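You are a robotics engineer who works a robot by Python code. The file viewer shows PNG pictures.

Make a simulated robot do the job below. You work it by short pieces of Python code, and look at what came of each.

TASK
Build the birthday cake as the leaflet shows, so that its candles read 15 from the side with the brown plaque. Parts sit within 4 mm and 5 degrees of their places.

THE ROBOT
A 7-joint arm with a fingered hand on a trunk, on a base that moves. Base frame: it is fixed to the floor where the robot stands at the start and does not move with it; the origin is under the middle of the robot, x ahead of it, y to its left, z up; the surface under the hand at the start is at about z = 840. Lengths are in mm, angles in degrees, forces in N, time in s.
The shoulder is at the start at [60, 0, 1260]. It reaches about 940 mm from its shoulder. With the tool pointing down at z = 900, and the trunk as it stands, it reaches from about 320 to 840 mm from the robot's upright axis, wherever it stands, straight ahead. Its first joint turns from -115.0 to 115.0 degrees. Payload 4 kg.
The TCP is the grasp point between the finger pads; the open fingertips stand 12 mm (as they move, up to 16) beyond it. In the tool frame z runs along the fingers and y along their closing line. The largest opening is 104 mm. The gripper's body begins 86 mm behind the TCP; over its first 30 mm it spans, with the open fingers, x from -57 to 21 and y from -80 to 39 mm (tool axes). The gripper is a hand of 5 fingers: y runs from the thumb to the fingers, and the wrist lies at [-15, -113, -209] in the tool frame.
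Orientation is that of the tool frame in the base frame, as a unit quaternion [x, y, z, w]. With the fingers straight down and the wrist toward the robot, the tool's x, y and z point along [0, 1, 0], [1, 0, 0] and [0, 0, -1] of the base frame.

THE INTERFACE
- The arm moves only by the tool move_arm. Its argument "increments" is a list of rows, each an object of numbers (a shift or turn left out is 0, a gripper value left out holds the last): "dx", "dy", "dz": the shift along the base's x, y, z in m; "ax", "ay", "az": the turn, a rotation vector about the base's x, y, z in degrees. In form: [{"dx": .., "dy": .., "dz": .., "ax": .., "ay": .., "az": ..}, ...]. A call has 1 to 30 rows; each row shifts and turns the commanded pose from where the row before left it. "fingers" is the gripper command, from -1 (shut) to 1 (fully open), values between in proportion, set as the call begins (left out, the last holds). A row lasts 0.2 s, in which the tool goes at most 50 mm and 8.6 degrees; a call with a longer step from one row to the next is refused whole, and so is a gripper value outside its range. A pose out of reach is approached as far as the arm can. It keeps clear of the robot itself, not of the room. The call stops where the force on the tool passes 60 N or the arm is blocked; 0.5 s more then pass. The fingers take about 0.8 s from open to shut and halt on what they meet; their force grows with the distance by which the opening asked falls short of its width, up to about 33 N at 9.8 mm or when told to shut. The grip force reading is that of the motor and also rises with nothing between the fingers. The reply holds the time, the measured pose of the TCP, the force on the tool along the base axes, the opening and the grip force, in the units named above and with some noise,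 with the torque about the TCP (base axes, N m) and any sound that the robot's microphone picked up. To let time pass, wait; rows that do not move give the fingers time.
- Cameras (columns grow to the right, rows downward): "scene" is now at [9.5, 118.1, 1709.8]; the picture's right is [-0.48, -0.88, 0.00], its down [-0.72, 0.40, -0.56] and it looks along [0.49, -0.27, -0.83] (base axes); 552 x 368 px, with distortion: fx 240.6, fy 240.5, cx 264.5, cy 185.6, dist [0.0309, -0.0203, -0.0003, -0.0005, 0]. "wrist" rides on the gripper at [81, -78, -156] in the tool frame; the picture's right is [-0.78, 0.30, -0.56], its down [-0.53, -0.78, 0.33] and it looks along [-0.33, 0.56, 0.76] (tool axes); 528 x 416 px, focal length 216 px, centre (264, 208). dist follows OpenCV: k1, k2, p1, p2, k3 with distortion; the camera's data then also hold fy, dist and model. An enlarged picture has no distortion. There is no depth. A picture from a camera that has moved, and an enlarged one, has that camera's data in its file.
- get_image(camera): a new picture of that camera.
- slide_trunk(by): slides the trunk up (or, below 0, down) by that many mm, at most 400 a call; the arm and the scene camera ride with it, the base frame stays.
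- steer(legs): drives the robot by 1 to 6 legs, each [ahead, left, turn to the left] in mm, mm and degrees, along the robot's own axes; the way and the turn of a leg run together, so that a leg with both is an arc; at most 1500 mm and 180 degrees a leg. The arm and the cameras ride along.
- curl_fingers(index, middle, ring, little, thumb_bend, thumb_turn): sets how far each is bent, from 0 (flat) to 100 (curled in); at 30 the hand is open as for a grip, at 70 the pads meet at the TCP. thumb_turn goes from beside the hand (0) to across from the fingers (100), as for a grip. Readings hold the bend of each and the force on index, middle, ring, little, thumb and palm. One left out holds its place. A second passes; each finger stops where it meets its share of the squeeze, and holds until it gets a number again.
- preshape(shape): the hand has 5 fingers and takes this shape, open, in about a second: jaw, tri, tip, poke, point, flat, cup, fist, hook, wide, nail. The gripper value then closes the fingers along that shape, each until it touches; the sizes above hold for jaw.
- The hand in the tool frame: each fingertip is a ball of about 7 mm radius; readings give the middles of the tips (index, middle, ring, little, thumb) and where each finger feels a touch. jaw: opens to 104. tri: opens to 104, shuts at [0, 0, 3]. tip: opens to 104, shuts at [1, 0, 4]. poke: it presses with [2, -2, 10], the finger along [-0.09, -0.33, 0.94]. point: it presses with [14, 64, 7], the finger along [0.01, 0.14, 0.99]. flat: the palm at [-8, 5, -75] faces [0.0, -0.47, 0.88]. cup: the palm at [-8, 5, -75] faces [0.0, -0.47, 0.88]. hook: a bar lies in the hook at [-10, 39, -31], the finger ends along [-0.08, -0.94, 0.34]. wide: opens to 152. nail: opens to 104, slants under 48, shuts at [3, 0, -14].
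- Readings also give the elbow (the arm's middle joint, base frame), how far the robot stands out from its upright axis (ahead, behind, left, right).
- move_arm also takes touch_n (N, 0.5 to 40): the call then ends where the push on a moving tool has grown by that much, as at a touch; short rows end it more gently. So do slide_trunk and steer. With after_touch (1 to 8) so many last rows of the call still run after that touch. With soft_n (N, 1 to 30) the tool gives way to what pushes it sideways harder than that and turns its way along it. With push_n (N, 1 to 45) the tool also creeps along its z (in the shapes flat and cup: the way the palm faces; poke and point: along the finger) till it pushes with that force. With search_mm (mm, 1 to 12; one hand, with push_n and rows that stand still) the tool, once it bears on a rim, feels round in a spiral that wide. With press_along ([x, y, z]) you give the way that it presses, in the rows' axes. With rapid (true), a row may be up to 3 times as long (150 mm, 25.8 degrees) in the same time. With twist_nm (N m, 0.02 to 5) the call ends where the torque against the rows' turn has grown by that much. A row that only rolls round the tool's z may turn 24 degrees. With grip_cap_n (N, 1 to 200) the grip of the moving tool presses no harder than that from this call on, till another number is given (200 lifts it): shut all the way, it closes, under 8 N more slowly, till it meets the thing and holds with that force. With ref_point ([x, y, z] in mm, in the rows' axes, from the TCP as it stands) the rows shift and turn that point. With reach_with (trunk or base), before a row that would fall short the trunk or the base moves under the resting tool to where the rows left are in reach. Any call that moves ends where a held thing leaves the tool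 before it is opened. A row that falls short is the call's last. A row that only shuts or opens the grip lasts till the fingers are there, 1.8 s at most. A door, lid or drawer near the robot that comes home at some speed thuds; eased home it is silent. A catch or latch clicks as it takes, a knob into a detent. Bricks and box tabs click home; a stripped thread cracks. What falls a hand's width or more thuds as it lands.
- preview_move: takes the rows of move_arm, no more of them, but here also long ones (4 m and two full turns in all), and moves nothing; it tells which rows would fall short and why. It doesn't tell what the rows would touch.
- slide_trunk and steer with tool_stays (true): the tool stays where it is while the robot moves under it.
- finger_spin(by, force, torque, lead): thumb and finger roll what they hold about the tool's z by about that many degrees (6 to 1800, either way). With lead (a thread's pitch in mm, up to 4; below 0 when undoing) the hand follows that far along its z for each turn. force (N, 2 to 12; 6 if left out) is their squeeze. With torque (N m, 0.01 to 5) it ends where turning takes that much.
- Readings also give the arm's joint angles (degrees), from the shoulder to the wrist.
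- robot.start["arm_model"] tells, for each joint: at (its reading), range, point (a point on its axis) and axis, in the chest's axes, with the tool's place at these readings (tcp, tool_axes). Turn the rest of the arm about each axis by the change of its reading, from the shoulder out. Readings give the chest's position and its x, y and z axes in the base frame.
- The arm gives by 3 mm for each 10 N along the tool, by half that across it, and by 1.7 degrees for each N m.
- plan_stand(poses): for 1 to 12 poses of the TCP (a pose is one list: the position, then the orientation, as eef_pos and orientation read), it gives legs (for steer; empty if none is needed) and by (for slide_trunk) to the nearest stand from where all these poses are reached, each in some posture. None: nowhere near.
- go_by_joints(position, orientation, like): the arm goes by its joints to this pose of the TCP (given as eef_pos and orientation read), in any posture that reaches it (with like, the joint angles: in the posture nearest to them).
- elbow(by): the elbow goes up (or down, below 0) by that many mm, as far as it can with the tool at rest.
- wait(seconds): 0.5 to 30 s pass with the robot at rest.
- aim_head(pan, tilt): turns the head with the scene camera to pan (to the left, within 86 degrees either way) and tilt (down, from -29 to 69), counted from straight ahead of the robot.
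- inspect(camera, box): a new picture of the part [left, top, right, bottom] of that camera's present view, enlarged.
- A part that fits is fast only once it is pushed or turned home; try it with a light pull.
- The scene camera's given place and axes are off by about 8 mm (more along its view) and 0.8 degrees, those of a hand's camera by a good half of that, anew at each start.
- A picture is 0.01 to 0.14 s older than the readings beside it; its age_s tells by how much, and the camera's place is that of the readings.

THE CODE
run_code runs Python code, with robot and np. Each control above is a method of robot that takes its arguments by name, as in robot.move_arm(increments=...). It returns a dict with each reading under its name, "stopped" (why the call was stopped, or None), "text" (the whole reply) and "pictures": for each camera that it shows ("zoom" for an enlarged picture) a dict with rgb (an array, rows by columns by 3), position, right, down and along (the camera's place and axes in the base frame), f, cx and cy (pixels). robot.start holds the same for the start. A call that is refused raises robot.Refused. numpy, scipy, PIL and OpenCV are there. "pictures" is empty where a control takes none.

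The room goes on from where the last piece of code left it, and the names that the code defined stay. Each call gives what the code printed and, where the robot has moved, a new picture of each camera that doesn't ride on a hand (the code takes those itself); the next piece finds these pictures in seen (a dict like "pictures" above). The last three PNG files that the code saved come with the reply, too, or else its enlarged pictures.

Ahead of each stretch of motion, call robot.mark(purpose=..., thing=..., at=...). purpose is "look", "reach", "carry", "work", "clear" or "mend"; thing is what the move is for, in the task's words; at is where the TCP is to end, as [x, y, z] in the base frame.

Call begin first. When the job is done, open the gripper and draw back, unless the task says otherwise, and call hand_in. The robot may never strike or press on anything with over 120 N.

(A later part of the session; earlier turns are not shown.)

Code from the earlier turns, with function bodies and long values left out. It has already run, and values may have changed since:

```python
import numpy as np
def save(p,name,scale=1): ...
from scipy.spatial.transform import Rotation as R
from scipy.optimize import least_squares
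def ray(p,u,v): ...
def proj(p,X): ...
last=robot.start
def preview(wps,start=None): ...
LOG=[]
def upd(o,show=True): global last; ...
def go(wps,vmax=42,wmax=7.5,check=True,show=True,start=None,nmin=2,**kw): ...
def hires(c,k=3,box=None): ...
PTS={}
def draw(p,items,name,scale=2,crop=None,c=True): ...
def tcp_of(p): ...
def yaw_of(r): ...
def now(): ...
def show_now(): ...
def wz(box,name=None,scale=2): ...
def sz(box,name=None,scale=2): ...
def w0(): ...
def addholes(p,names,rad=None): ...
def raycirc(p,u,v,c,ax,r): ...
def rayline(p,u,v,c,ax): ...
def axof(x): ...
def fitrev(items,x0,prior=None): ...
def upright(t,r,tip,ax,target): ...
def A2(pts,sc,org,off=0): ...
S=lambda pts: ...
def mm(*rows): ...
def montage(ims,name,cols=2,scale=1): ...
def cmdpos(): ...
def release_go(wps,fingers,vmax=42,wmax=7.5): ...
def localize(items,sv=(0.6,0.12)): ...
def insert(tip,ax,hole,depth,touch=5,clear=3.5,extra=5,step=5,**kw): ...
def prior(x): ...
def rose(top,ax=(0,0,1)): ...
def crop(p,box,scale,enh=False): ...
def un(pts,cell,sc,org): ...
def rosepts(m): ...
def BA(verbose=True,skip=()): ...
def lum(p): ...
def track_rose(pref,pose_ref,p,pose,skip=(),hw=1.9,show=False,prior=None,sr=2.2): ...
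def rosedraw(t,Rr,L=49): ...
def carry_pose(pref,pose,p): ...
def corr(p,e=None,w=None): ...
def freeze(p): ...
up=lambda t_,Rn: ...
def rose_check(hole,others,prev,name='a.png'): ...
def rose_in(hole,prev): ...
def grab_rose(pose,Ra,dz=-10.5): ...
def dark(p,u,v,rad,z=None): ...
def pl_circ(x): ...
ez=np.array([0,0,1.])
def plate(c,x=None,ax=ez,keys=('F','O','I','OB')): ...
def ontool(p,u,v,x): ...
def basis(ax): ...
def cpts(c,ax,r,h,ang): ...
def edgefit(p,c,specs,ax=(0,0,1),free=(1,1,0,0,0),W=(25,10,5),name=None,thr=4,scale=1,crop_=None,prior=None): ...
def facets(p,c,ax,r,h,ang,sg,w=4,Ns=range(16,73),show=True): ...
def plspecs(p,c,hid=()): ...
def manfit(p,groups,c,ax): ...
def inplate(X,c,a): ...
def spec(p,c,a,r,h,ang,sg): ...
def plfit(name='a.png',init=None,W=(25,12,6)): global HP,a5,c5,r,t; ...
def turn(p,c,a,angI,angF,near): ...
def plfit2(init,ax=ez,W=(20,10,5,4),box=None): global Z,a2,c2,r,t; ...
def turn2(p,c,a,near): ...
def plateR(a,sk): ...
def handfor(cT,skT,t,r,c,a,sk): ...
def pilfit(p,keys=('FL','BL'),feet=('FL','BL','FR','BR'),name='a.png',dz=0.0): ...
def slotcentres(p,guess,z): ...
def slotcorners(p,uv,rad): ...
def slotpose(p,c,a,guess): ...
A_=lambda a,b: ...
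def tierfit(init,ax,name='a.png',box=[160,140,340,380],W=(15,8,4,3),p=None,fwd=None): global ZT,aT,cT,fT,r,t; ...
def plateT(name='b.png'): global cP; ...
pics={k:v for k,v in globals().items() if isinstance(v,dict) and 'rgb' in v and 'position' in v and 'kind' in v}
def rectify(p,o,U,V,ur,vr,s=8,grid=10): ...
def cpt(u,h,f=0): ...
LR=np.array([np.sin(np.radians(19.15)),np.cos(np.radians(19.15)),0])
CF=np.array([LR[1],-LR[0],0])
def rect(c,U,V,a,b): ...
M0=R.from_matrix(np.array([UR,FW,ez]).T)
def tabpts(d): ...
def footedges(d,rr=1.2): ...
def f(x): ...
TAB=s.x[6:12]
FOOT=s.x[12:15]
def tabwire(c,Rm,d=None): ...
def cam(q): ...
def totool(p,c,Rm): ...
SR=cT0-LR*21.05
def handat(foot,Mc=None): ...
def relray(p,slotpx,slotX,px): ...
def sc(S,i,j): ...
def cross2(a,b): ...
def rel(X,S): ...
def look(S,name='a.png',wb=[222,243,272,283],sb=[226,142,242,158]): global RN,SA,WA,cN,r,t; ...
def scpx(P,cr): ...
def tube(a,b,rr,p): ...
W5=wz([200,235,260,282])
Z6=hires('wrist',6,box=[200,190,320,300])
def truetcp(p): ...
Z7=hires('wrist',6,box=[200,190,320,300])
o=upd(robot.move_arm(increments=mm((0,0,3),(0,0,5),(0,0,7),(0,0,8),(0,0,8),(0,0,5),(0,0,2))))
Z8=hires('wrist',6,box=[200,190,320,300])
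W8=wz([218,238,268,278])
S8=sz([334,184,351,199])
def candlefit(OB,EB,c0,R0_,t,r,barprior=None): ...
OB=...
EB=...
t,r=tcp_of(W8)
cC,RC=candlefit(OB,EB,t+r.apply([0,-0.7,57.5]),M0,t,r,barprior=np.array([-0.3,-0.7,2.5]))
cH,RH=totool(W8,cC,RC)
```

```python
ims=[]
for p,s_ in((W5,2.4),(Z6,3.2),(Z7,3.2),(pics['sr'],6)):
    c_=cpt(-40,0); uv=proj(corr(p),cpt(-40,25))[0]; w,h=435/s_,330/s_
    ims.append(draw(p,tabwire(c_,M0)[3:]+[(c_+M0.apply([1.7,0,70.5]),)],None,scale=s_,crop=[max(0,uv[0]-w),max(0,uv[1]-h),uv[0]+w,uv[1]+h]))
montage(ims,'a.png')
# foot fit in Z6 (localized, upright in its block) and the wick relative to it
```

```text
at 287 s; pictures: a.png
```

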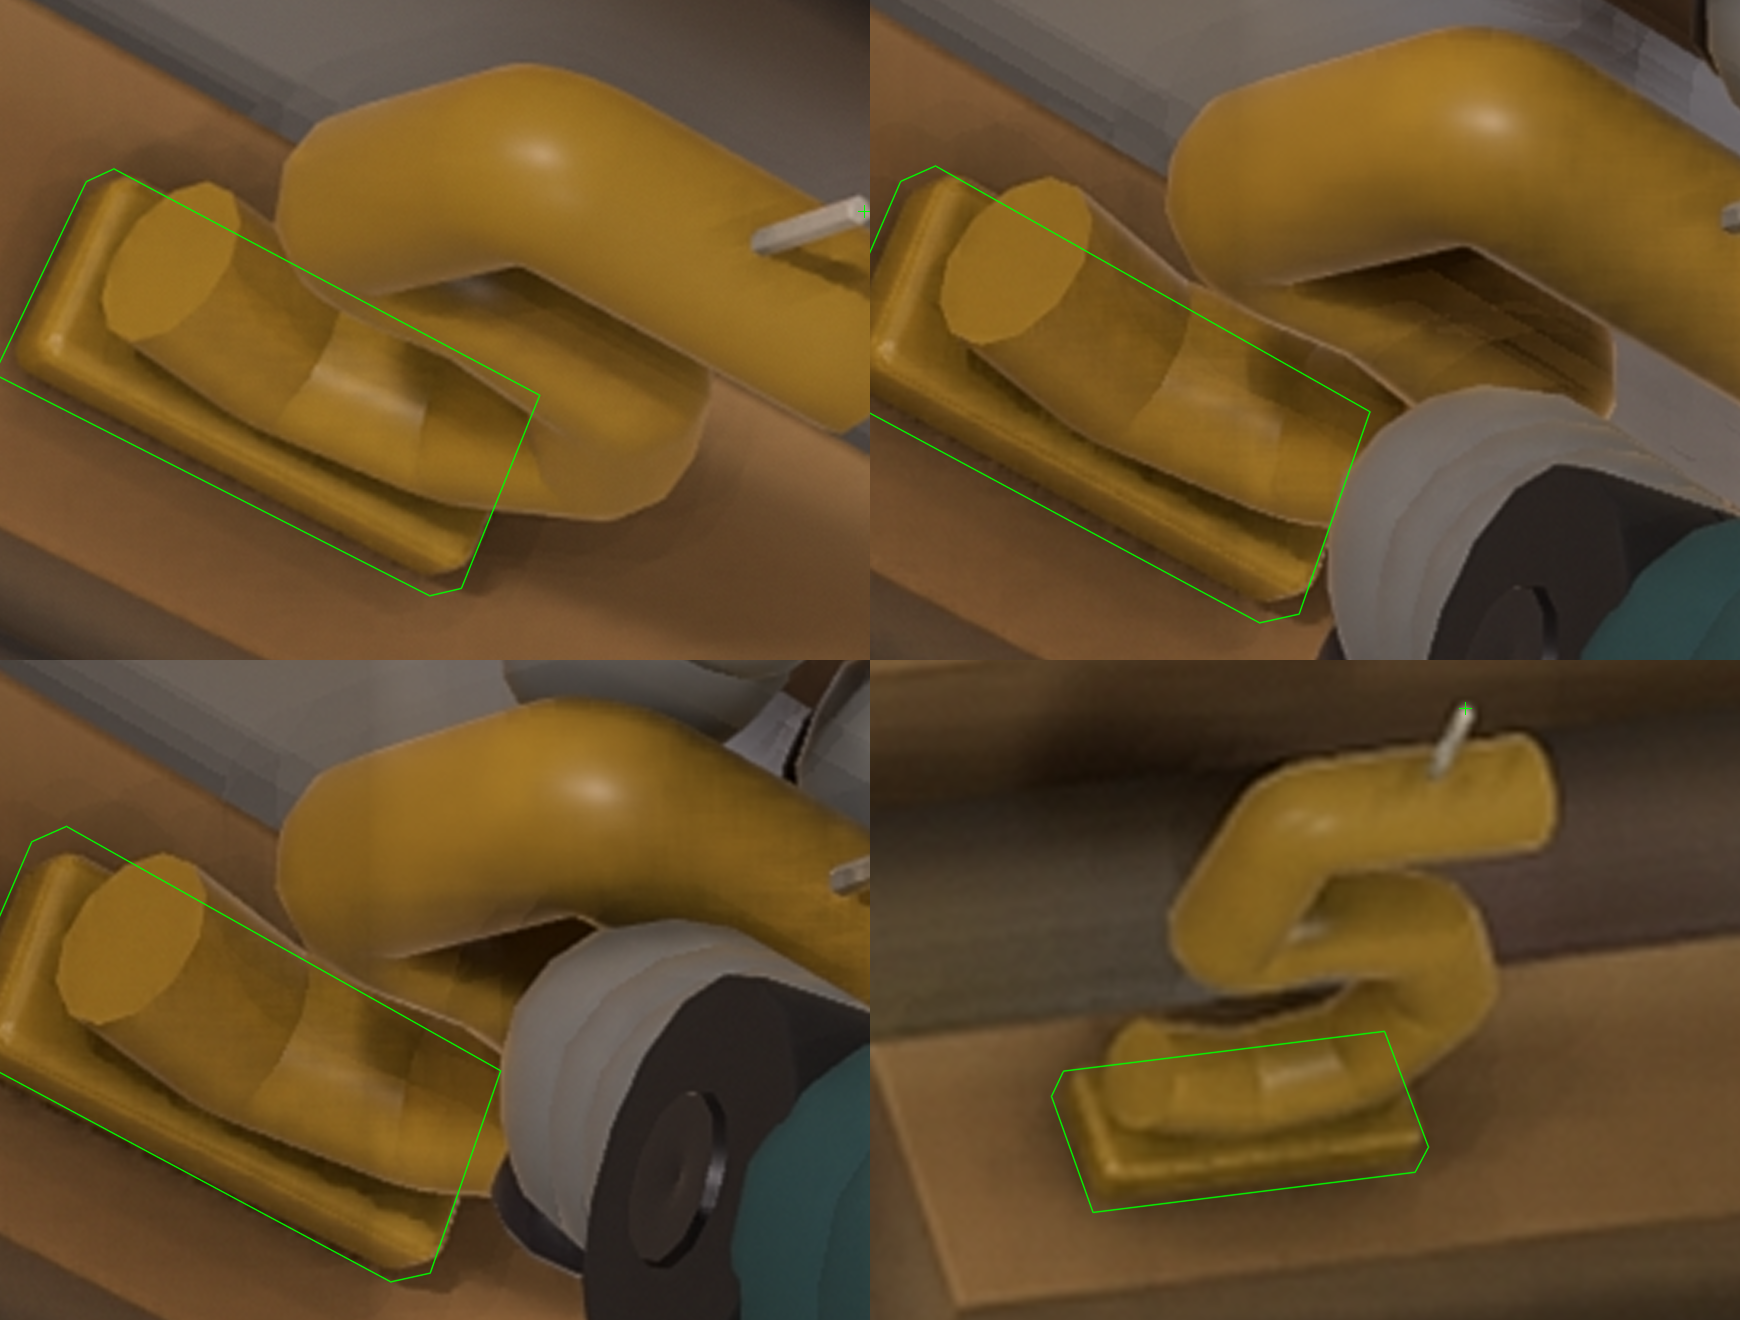

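```python
def tabpts(d):
    a,b,Ls,a2,b2,L=d; return dict(NLs=(-a,-b,-Ls),NLt=(-a2,-b2,-L),NRt=(a2,-b2,-L),NRs=(a,-b,-Ls),FLs=(-a,b,-Ls),wick=(1.5,0,69.4))
t,r=tcp_of(W8)
cC,RC=candlefit(OB,EB,t+r.apply([0,-0.7,57.5]),M0,t,r,barprior=np.array([-0.3,-0.7,1.5]))
cH,RH=totool(W8,cC,RC); print('foot in tool',cH,'tab tip',cH+RH.apply([0,0,-TAB[5]]),'rot about (u,f,z)',(M0.inv()*RC).as_rotvec(degrees=True))
tH,rH=handat(SR+[0,0,23.4+10]+CF*0.6+LR*0.6); print(tH,yaw_of(rH))
t,r=now()
wps=[(t+[10,15,70],r),(np.array([410,-260,1185.]),rH),(tH+[-18,-38,22],rH),(tH,rH)]
print(preview(wps+[(tH-[0,0,36],rH)])[:200])
robot.mark(purpose='carry',thing='candle 5',at=[float(x) for x in tH.round()])
o=go(wps,start=(t,r),vmax=34)
t,r=show_now(); print(o['fingertips'])
Z9=hires('wrist',6,box=[195,215,315,305])
cN,RN=t+r.apply(cH),r*RH
draw(Z9,tabwire(cN,RN)+[(rect(SR,LR,CF,7,2.65),(255,0,0))],'a.png',scale=2.3)
S9=sz([215,125,260,170]); draw(S9,tabwire(cN,RN)+[(rect(SR,LR,CF,7,2.65),(255,0,0))],'b.png',scale=3)
```

```text
[-1.62 -1.17  1.02 -1.64  1.5   2.79  0.06 -0.27  0.33] max res 5.6 sd [0.12 0.31 0.58 0.2  0.13 0.3  0.34 0.55 0.86]
foot in tool [-1.67 -1.8  56.49] tab tip [-2.46 -2.06 79.89] rot about (u,f,z) [-0.82 -2.06  2.79]
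[ 525.85  -78.76 1181.13] -21.94961734182037
every row is in reach
fingertips at the last pose, as now bent (base frame): [[538.0, -72.0, 1141.0], [532.0, -89.0, 1142.0], [510.0, -100.0, 1209.0], [506.0, -111.0, 1213.0], [516.0, -73.0, 1142.0]]
t 291.4 stop None pos [528.7, -75.7, 1183.2] yaw -22.0 z-axis [ 0.03  0.03 -1.  ] F [-0.7, 0.3, 0.4] T [0.01, 0.01, -0.03] w 7.4 gf 8.0 ff [3.7, 2.6, 0.0, 0.1, 6.2, 0.0] q [ 19.  12.  11. 115. -30.  18.  40.]
    touch [[7.6, 4.4, 4.0], [-9.1, 5.4, 1.5], None, None, [-0.1, -6.0, 3.1]]
now [ 526.32  -78.38 1183.97] yaw -22.02 tilt [1.59 1.77]
[[8.8, 9.0, 4.1], [-9.2, 10.0, 2.6], [-25.6, -5.0, -65.3], [-36.7, -5.2, -70.3], [0.7, -11.2, 2.4]]
at 291 s; pictures: scene, a.png, b.png
```

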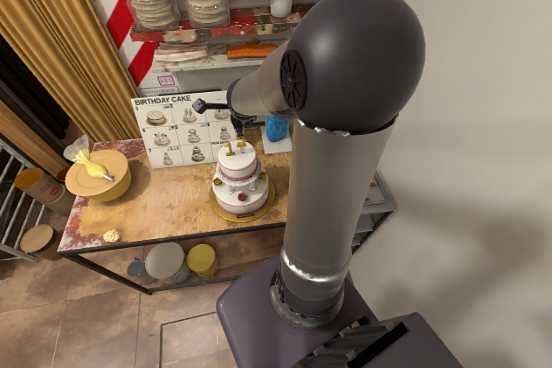

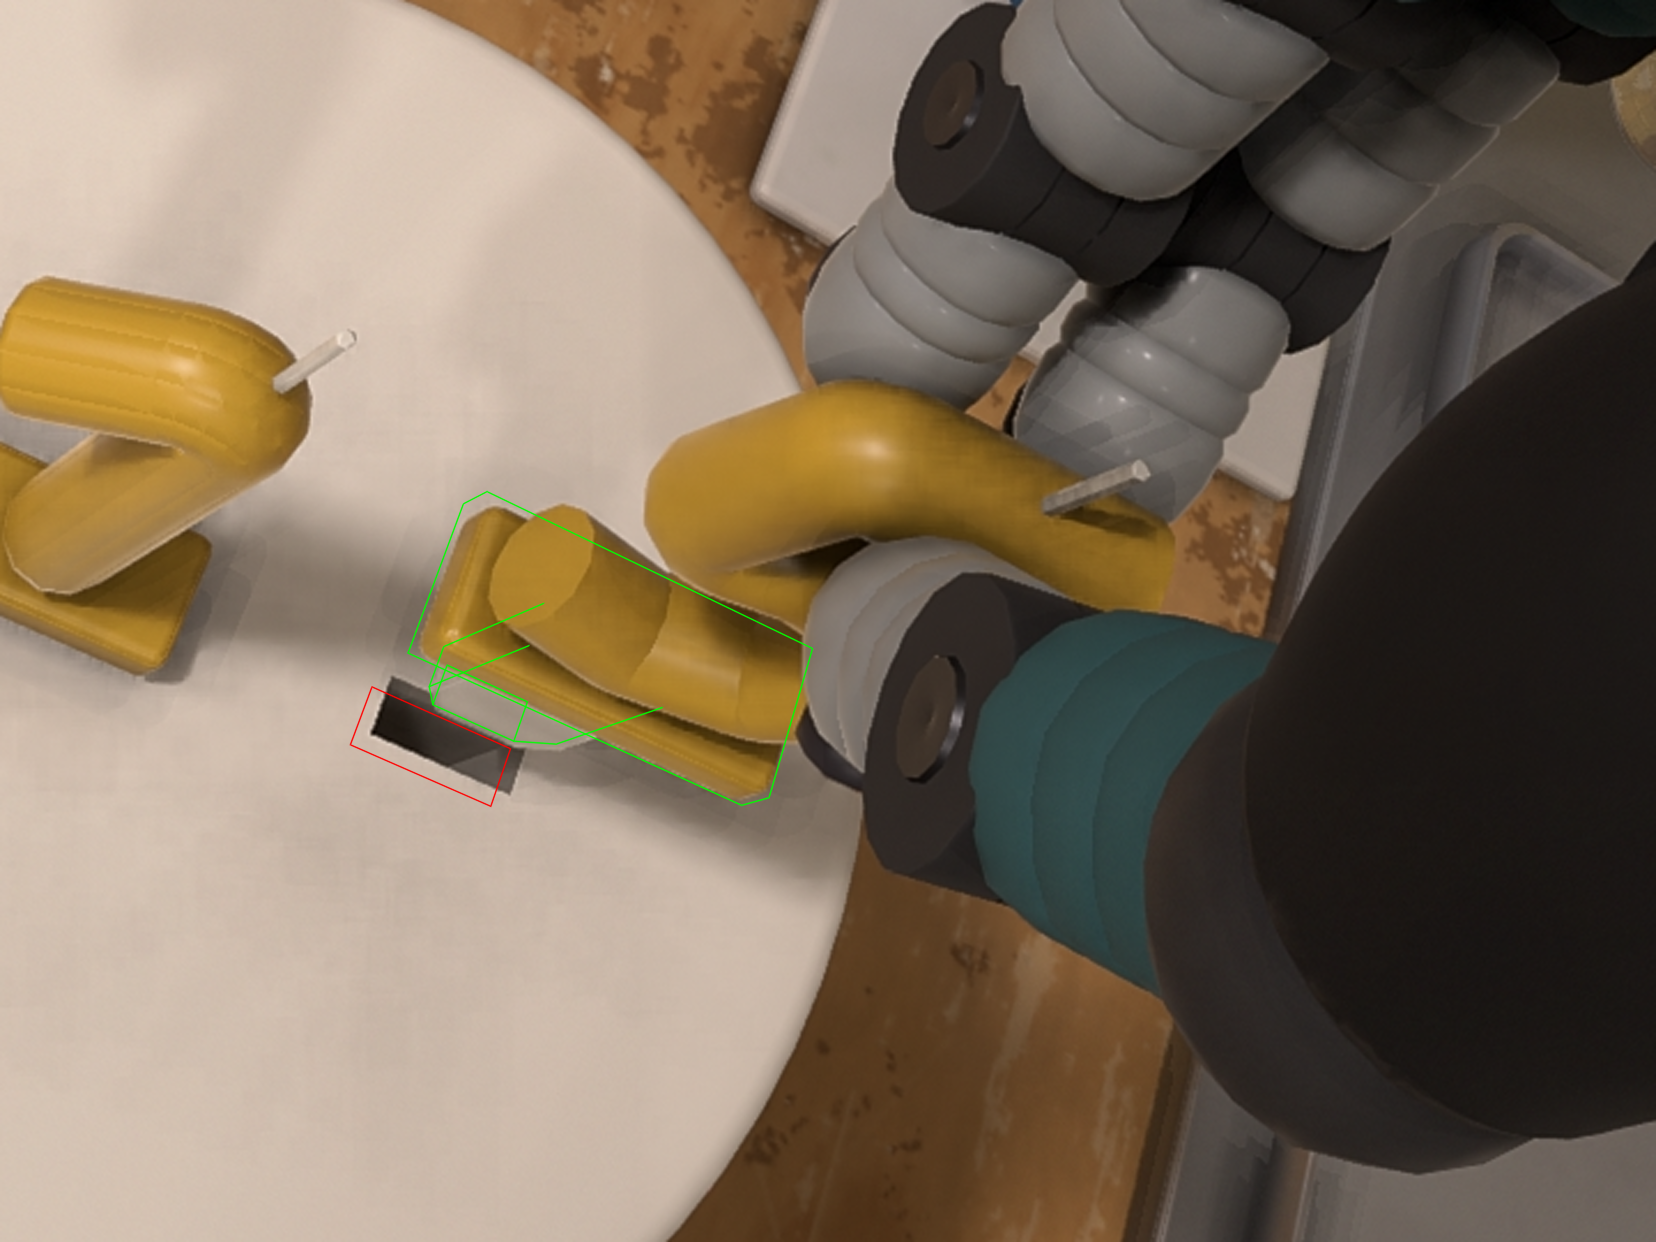

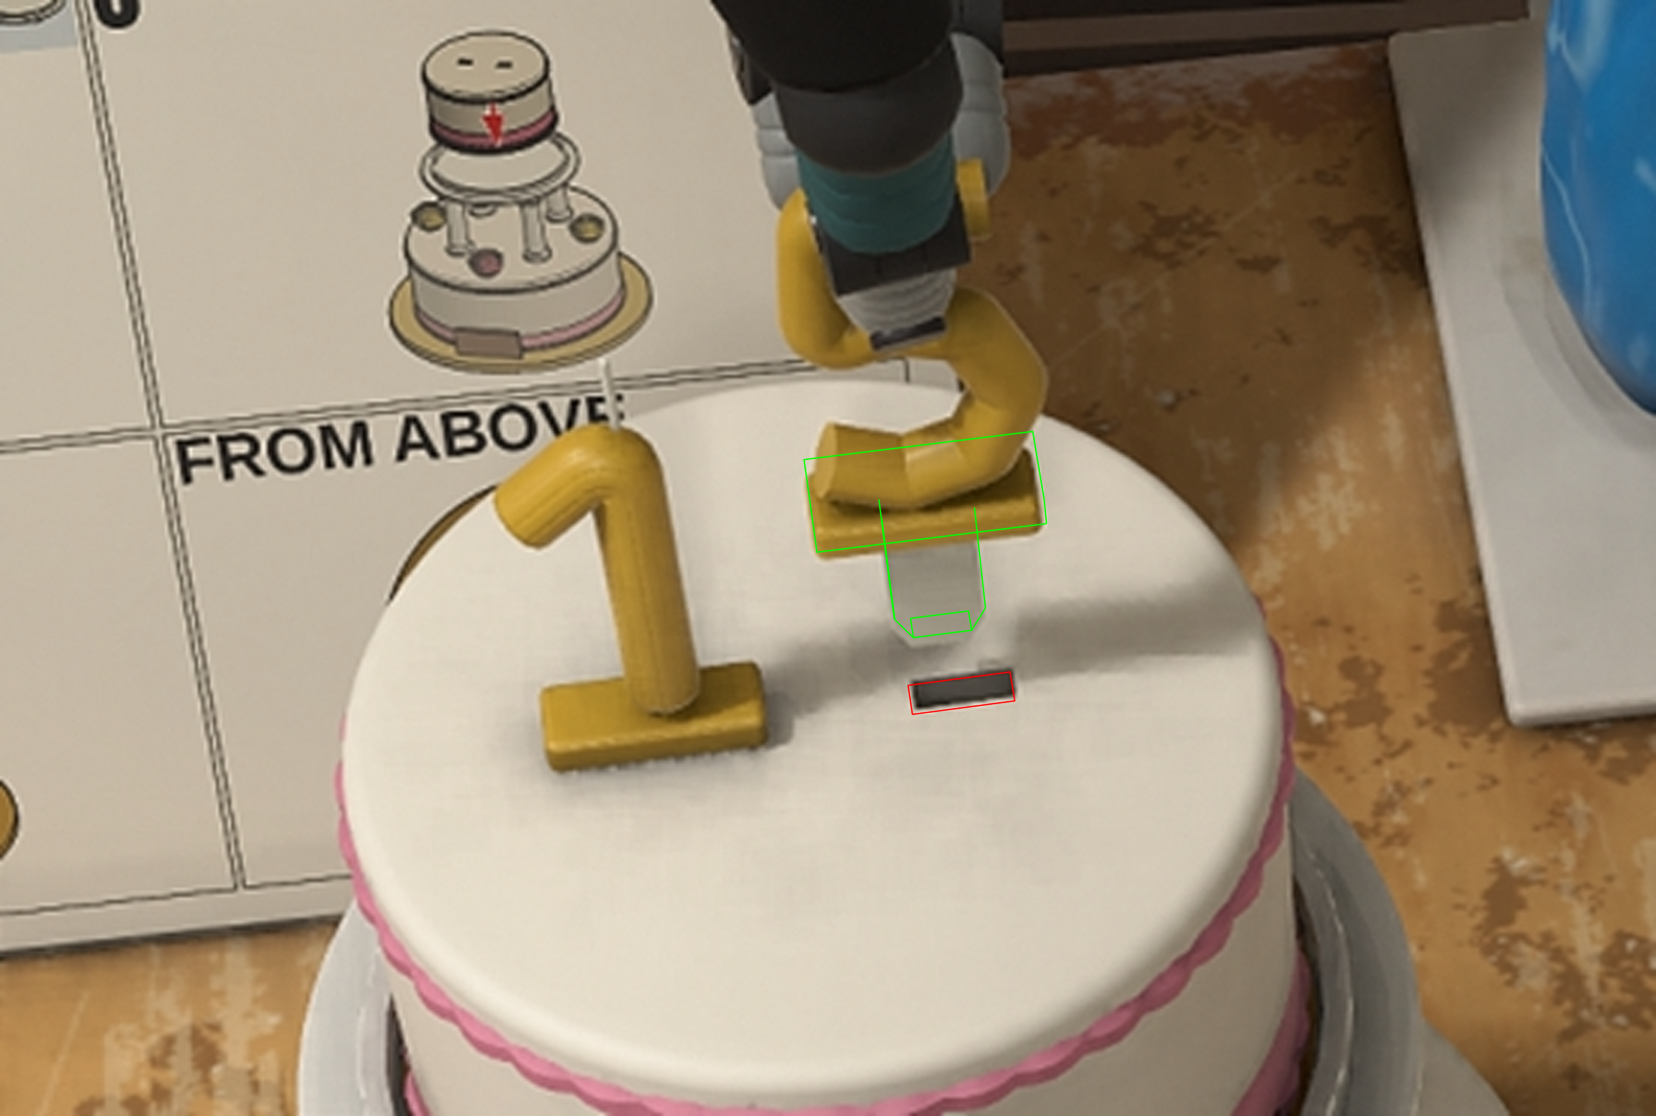

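```python
cr=look(SR,wb=[218,243,268,283],sb=[236,138,252,154])
```

```text
tcp [ 526.32  -78.38 1183.97] model tip rel [-1.54  1.17 12.83] scene crop [169, 203, 345, 342]
at 291 s; pictures: a.png
```

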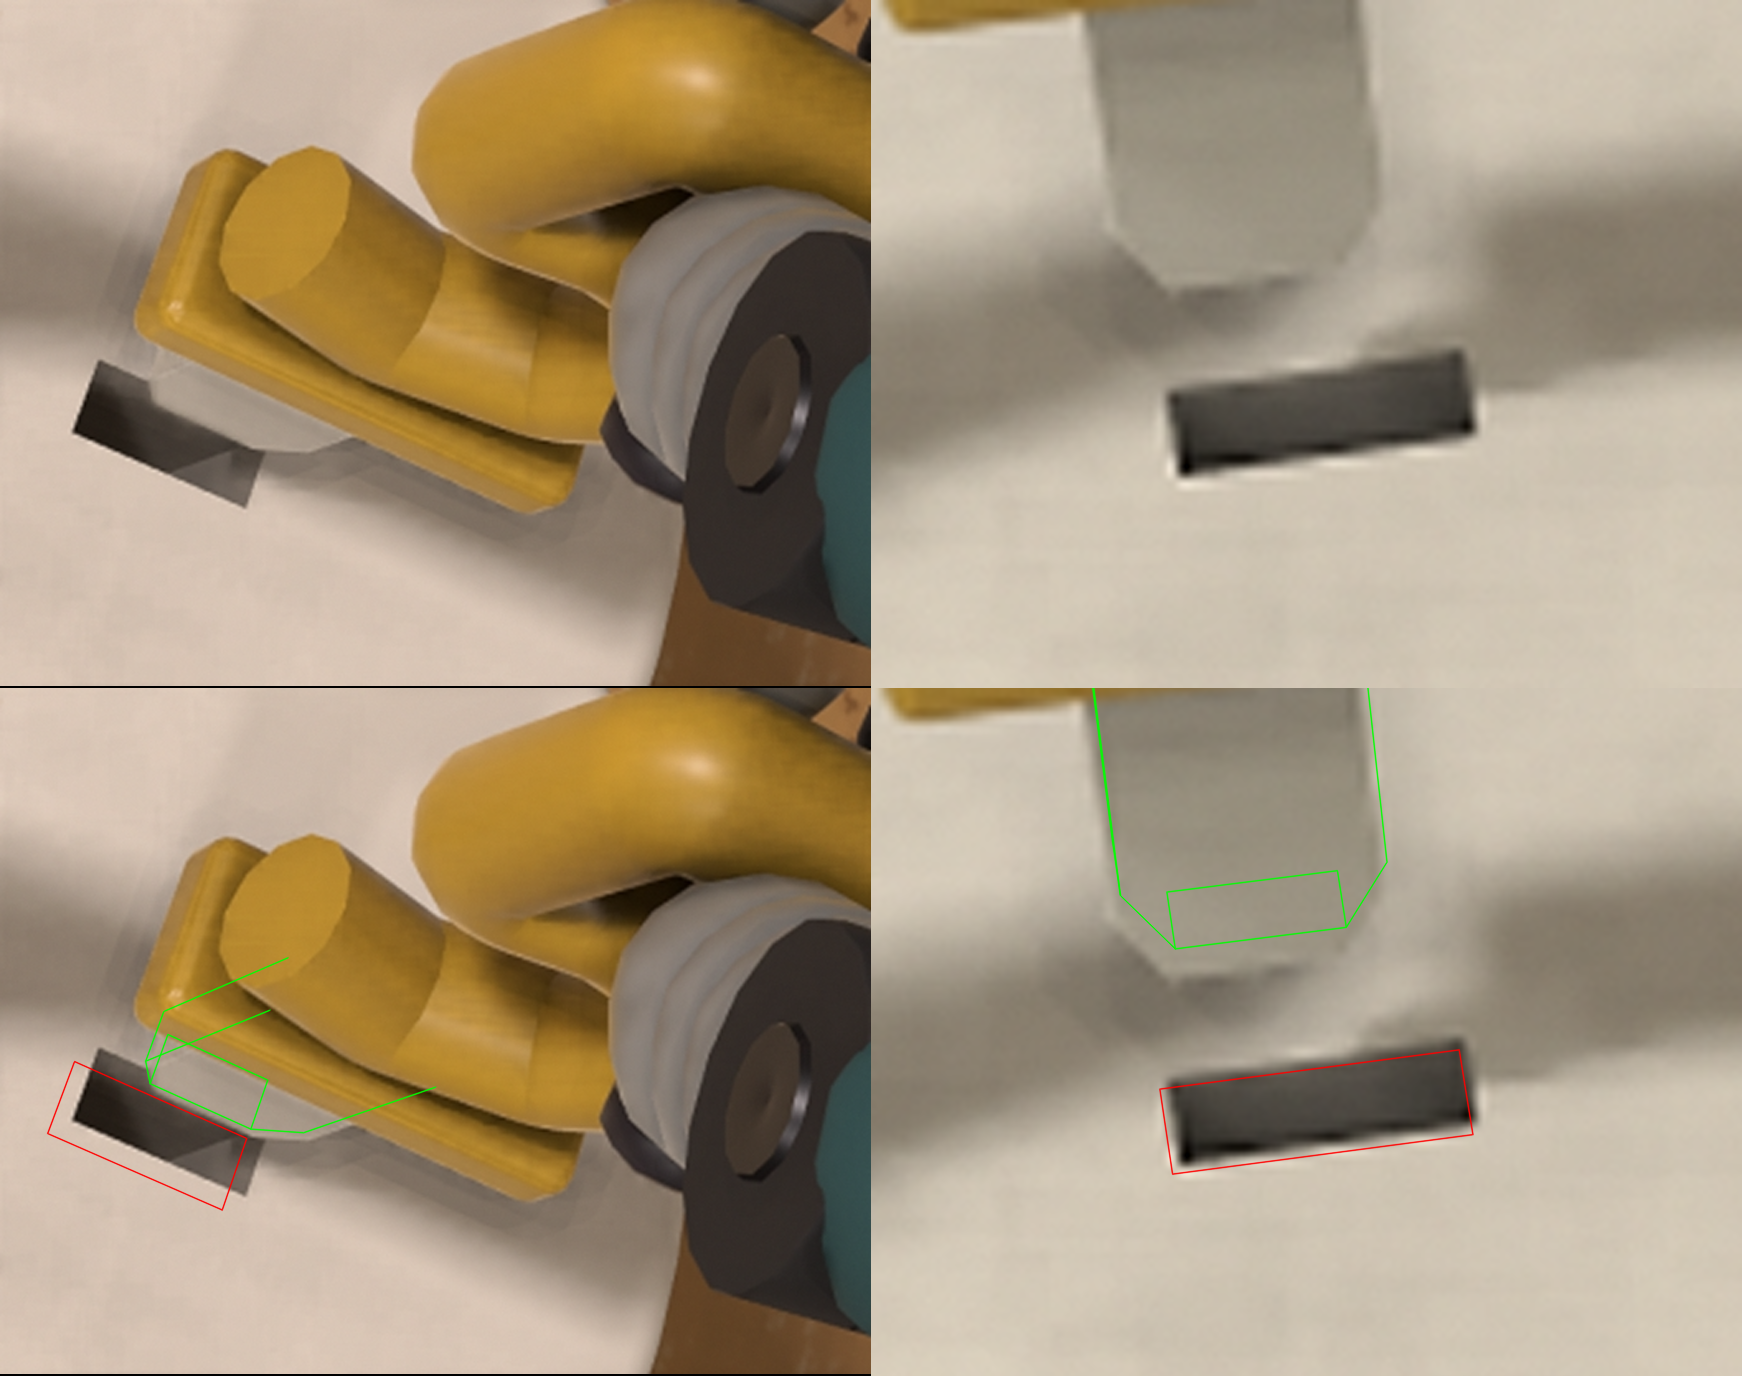

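```python
a=relray(WA,np.array([(100,359),(72,432),(247,508)])/1.65,[sc(SR,-1,1),sc(SR,-1,-1),sc(SR,1,-1)],np.array([(155+256)/2,(402+448)/2])/1.65)
b=relray(SA,scpx([(1166,392),(1465,349),(1477,434),(1179,478)],cr),[sc(SR,i,j) for i,j in((-1,1),(1,1),(1,-1),(-1,-1))],scpx([(1169+1341)/2,(291+269)/2],cr))
X,e=cross2(a,b); off=rel(X,SR)+[0,TAB[4],0]; print('shifts',a[2],b[2],'tip centre rel',off,'gap',e)
assert abs(off[0])<4 and abs(off[1])<3 and 9<off[2]<15
robot.mark(purpose='carry',thing='candle 5',at=[526,-80,1148])
d=LR*off[0]*0.85-CF*(off[1]-0.1); h=off[2]-3
o=upd(robot.move_arm(increments=mm(d*0.5-ez*h*0.3,d*0.5-ez*h*0.42,-ez*h*0.28)))
cr=look(SR,wb=[218,243,268,283],sb=[236,138,252,154])
```

```text
shifts [-1.05  1.82  0.  ] [-0.41  0.51  0.  ] tip centre rel [-2.28 -0.53 12.14] gap 0.1516241243106213
t 292.4 stop None pos [526.9, -78.0, 1172.1] yaw -21.9 z-axis [ 0.03  0.03 -1.  ] F [0.4, -0.2, -0.6] T [0.03, 0.03, 0.0] w 5.7 gf 8.0 ff [3.7, 2.9, 0.0, 0.1, 6.8, 0.0] q [ 18.  14.   9. 116. -32.  16.  42.]
    touch [[7.4, 4.5, 4.7], [-8.5, 5.1, 1.1], None, None, [1.2, -5.1, 3.7]]
tcp [ 525.57  -79.58 1172.36] model tip rel [-0.12  0.8   1.21] scene crop [169, 203, 345, 342]
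at 292 s; pictures: scene, a.png
```

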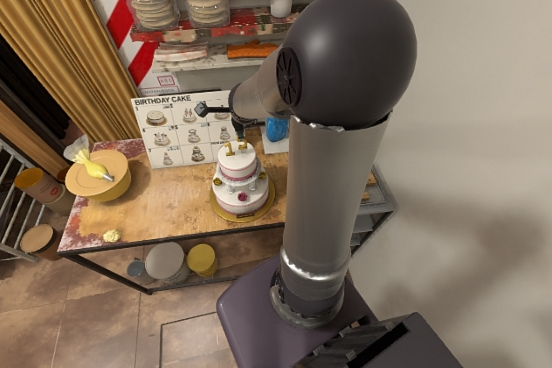

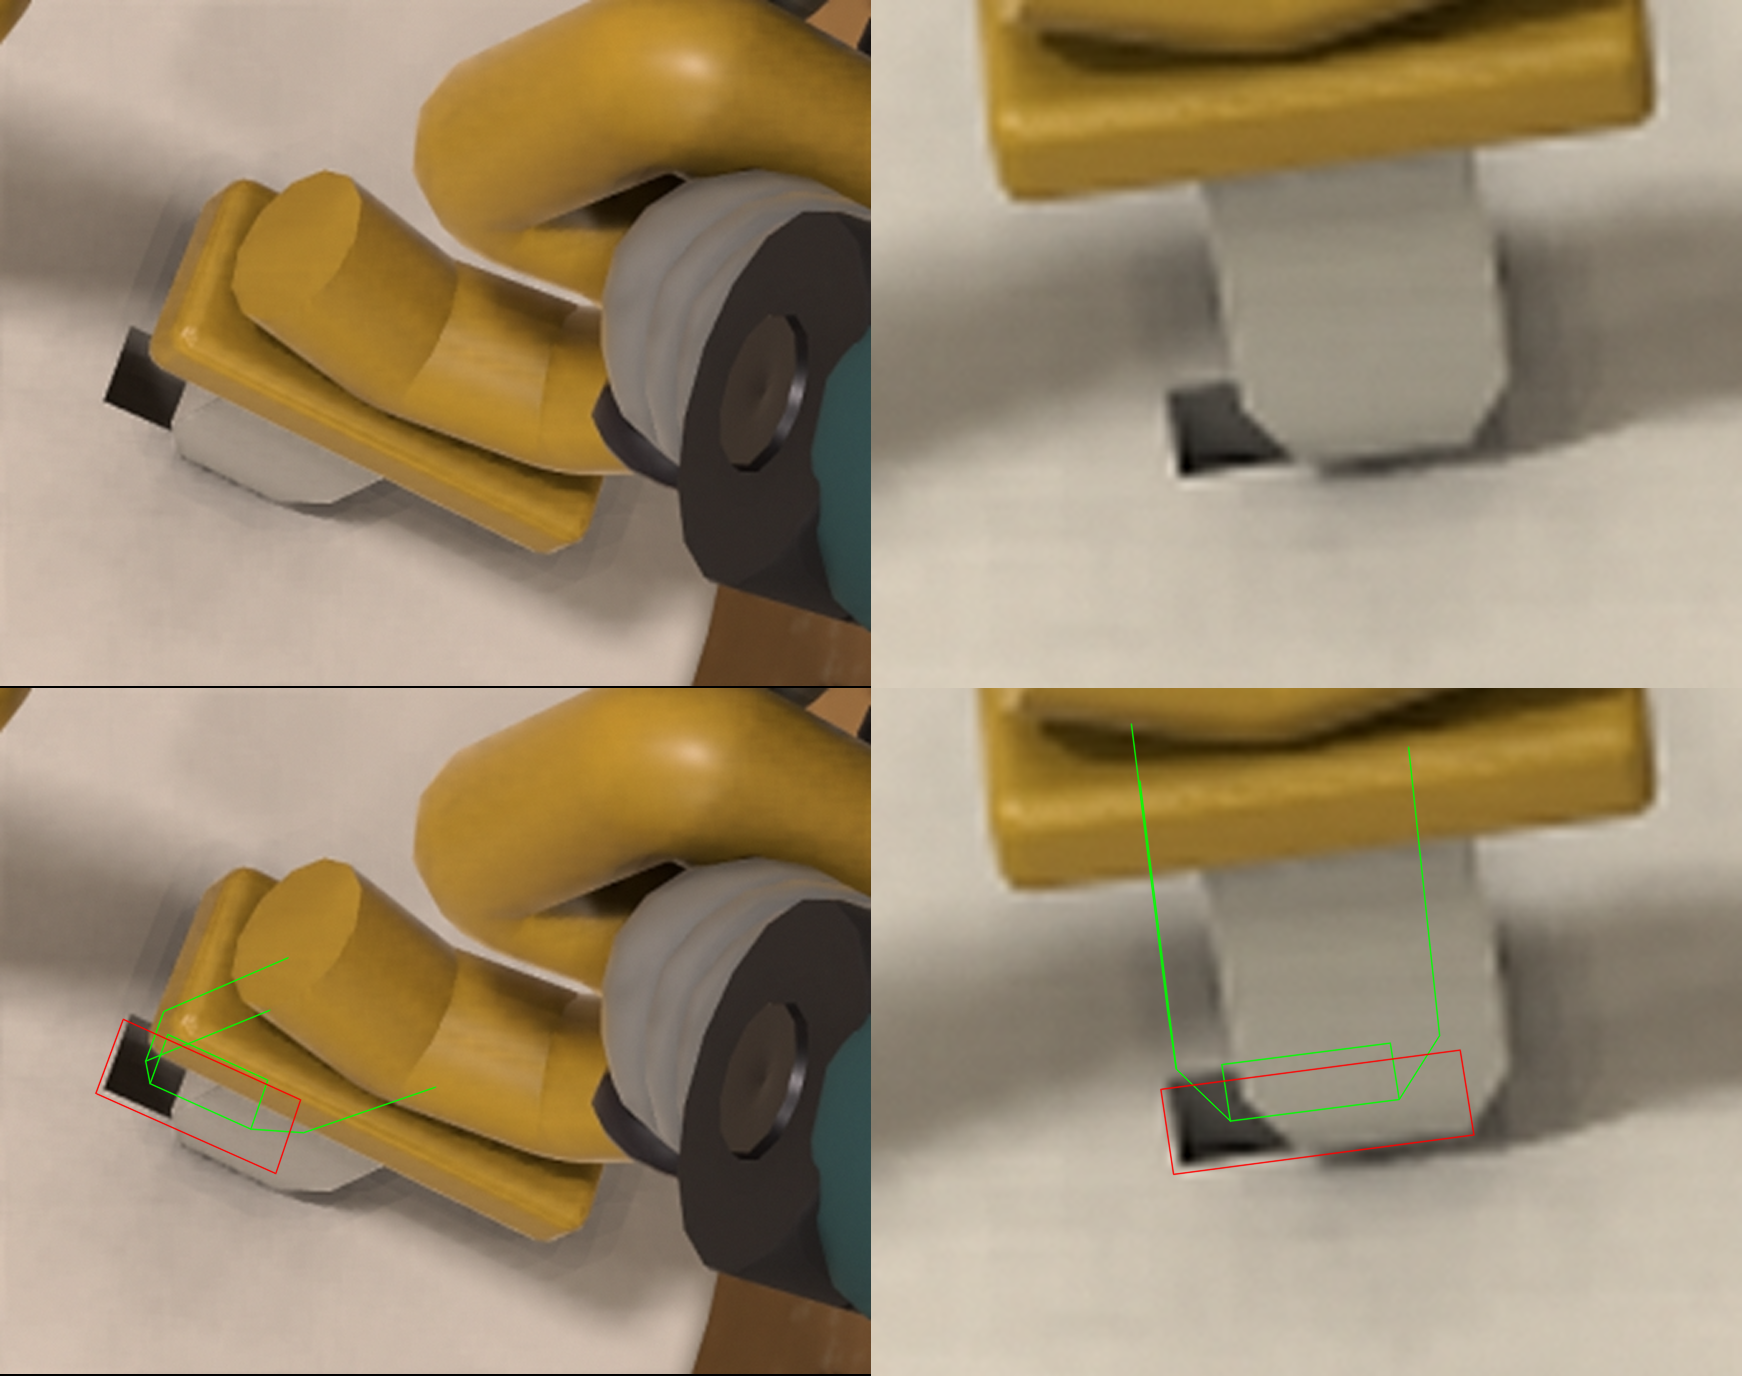

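```python
print(last['fingertips'],last['bend'], LOG[-2]['bend'])
a=relray(WA,np.array([(132,326),(104,399)])/1.65,[sc(SR,-1,1),sc(SR,-1,-1)],np.array([(178+282)/2,(457+503)/2])/1.65)
b=relray(SA,scpx([(1166,392),(1179,478)],cr),[sc(SR,i,j) for i,j in((-1,1),(-1,-1))],scpx([(1298+1472)/2,(466+442)/2],cr))
X,e=cross2(a,b); off=rel(X,SR)+[0,TAB[4],0]; print('shifts',a[2],b[2],'tip centre rel',off,'gap',e)
ZA=hires('wrist',6,box=[195,215,315,305]); 
SB=sz([215,125,260,170])
save(ZA,'a.png',2.3); save(SB,'b.png',3); save(WA,'c.png',3)
```

```text
[[9.1, 10.3, 4.5], [-9.2, 10.0, 2.6], [-24.5, -4.3, -65.8], [-36.7, -5.2, -70.3], [0.6, -10.5, 2.7]] [67.0, 68.0, 100.0, 100.0, 67.0, 100.0] [69.0, 69.0, 100.0, 100.0, 67.0, 100.0]
shifts [-0.42  0.59  0.  ] [-0.31  0.45  0.  ] tip centre rel [ 2.53 -3.04  2.16] gap 0.00765529316495245
at 292 s; pictures: a.png, b.png, c.png
```

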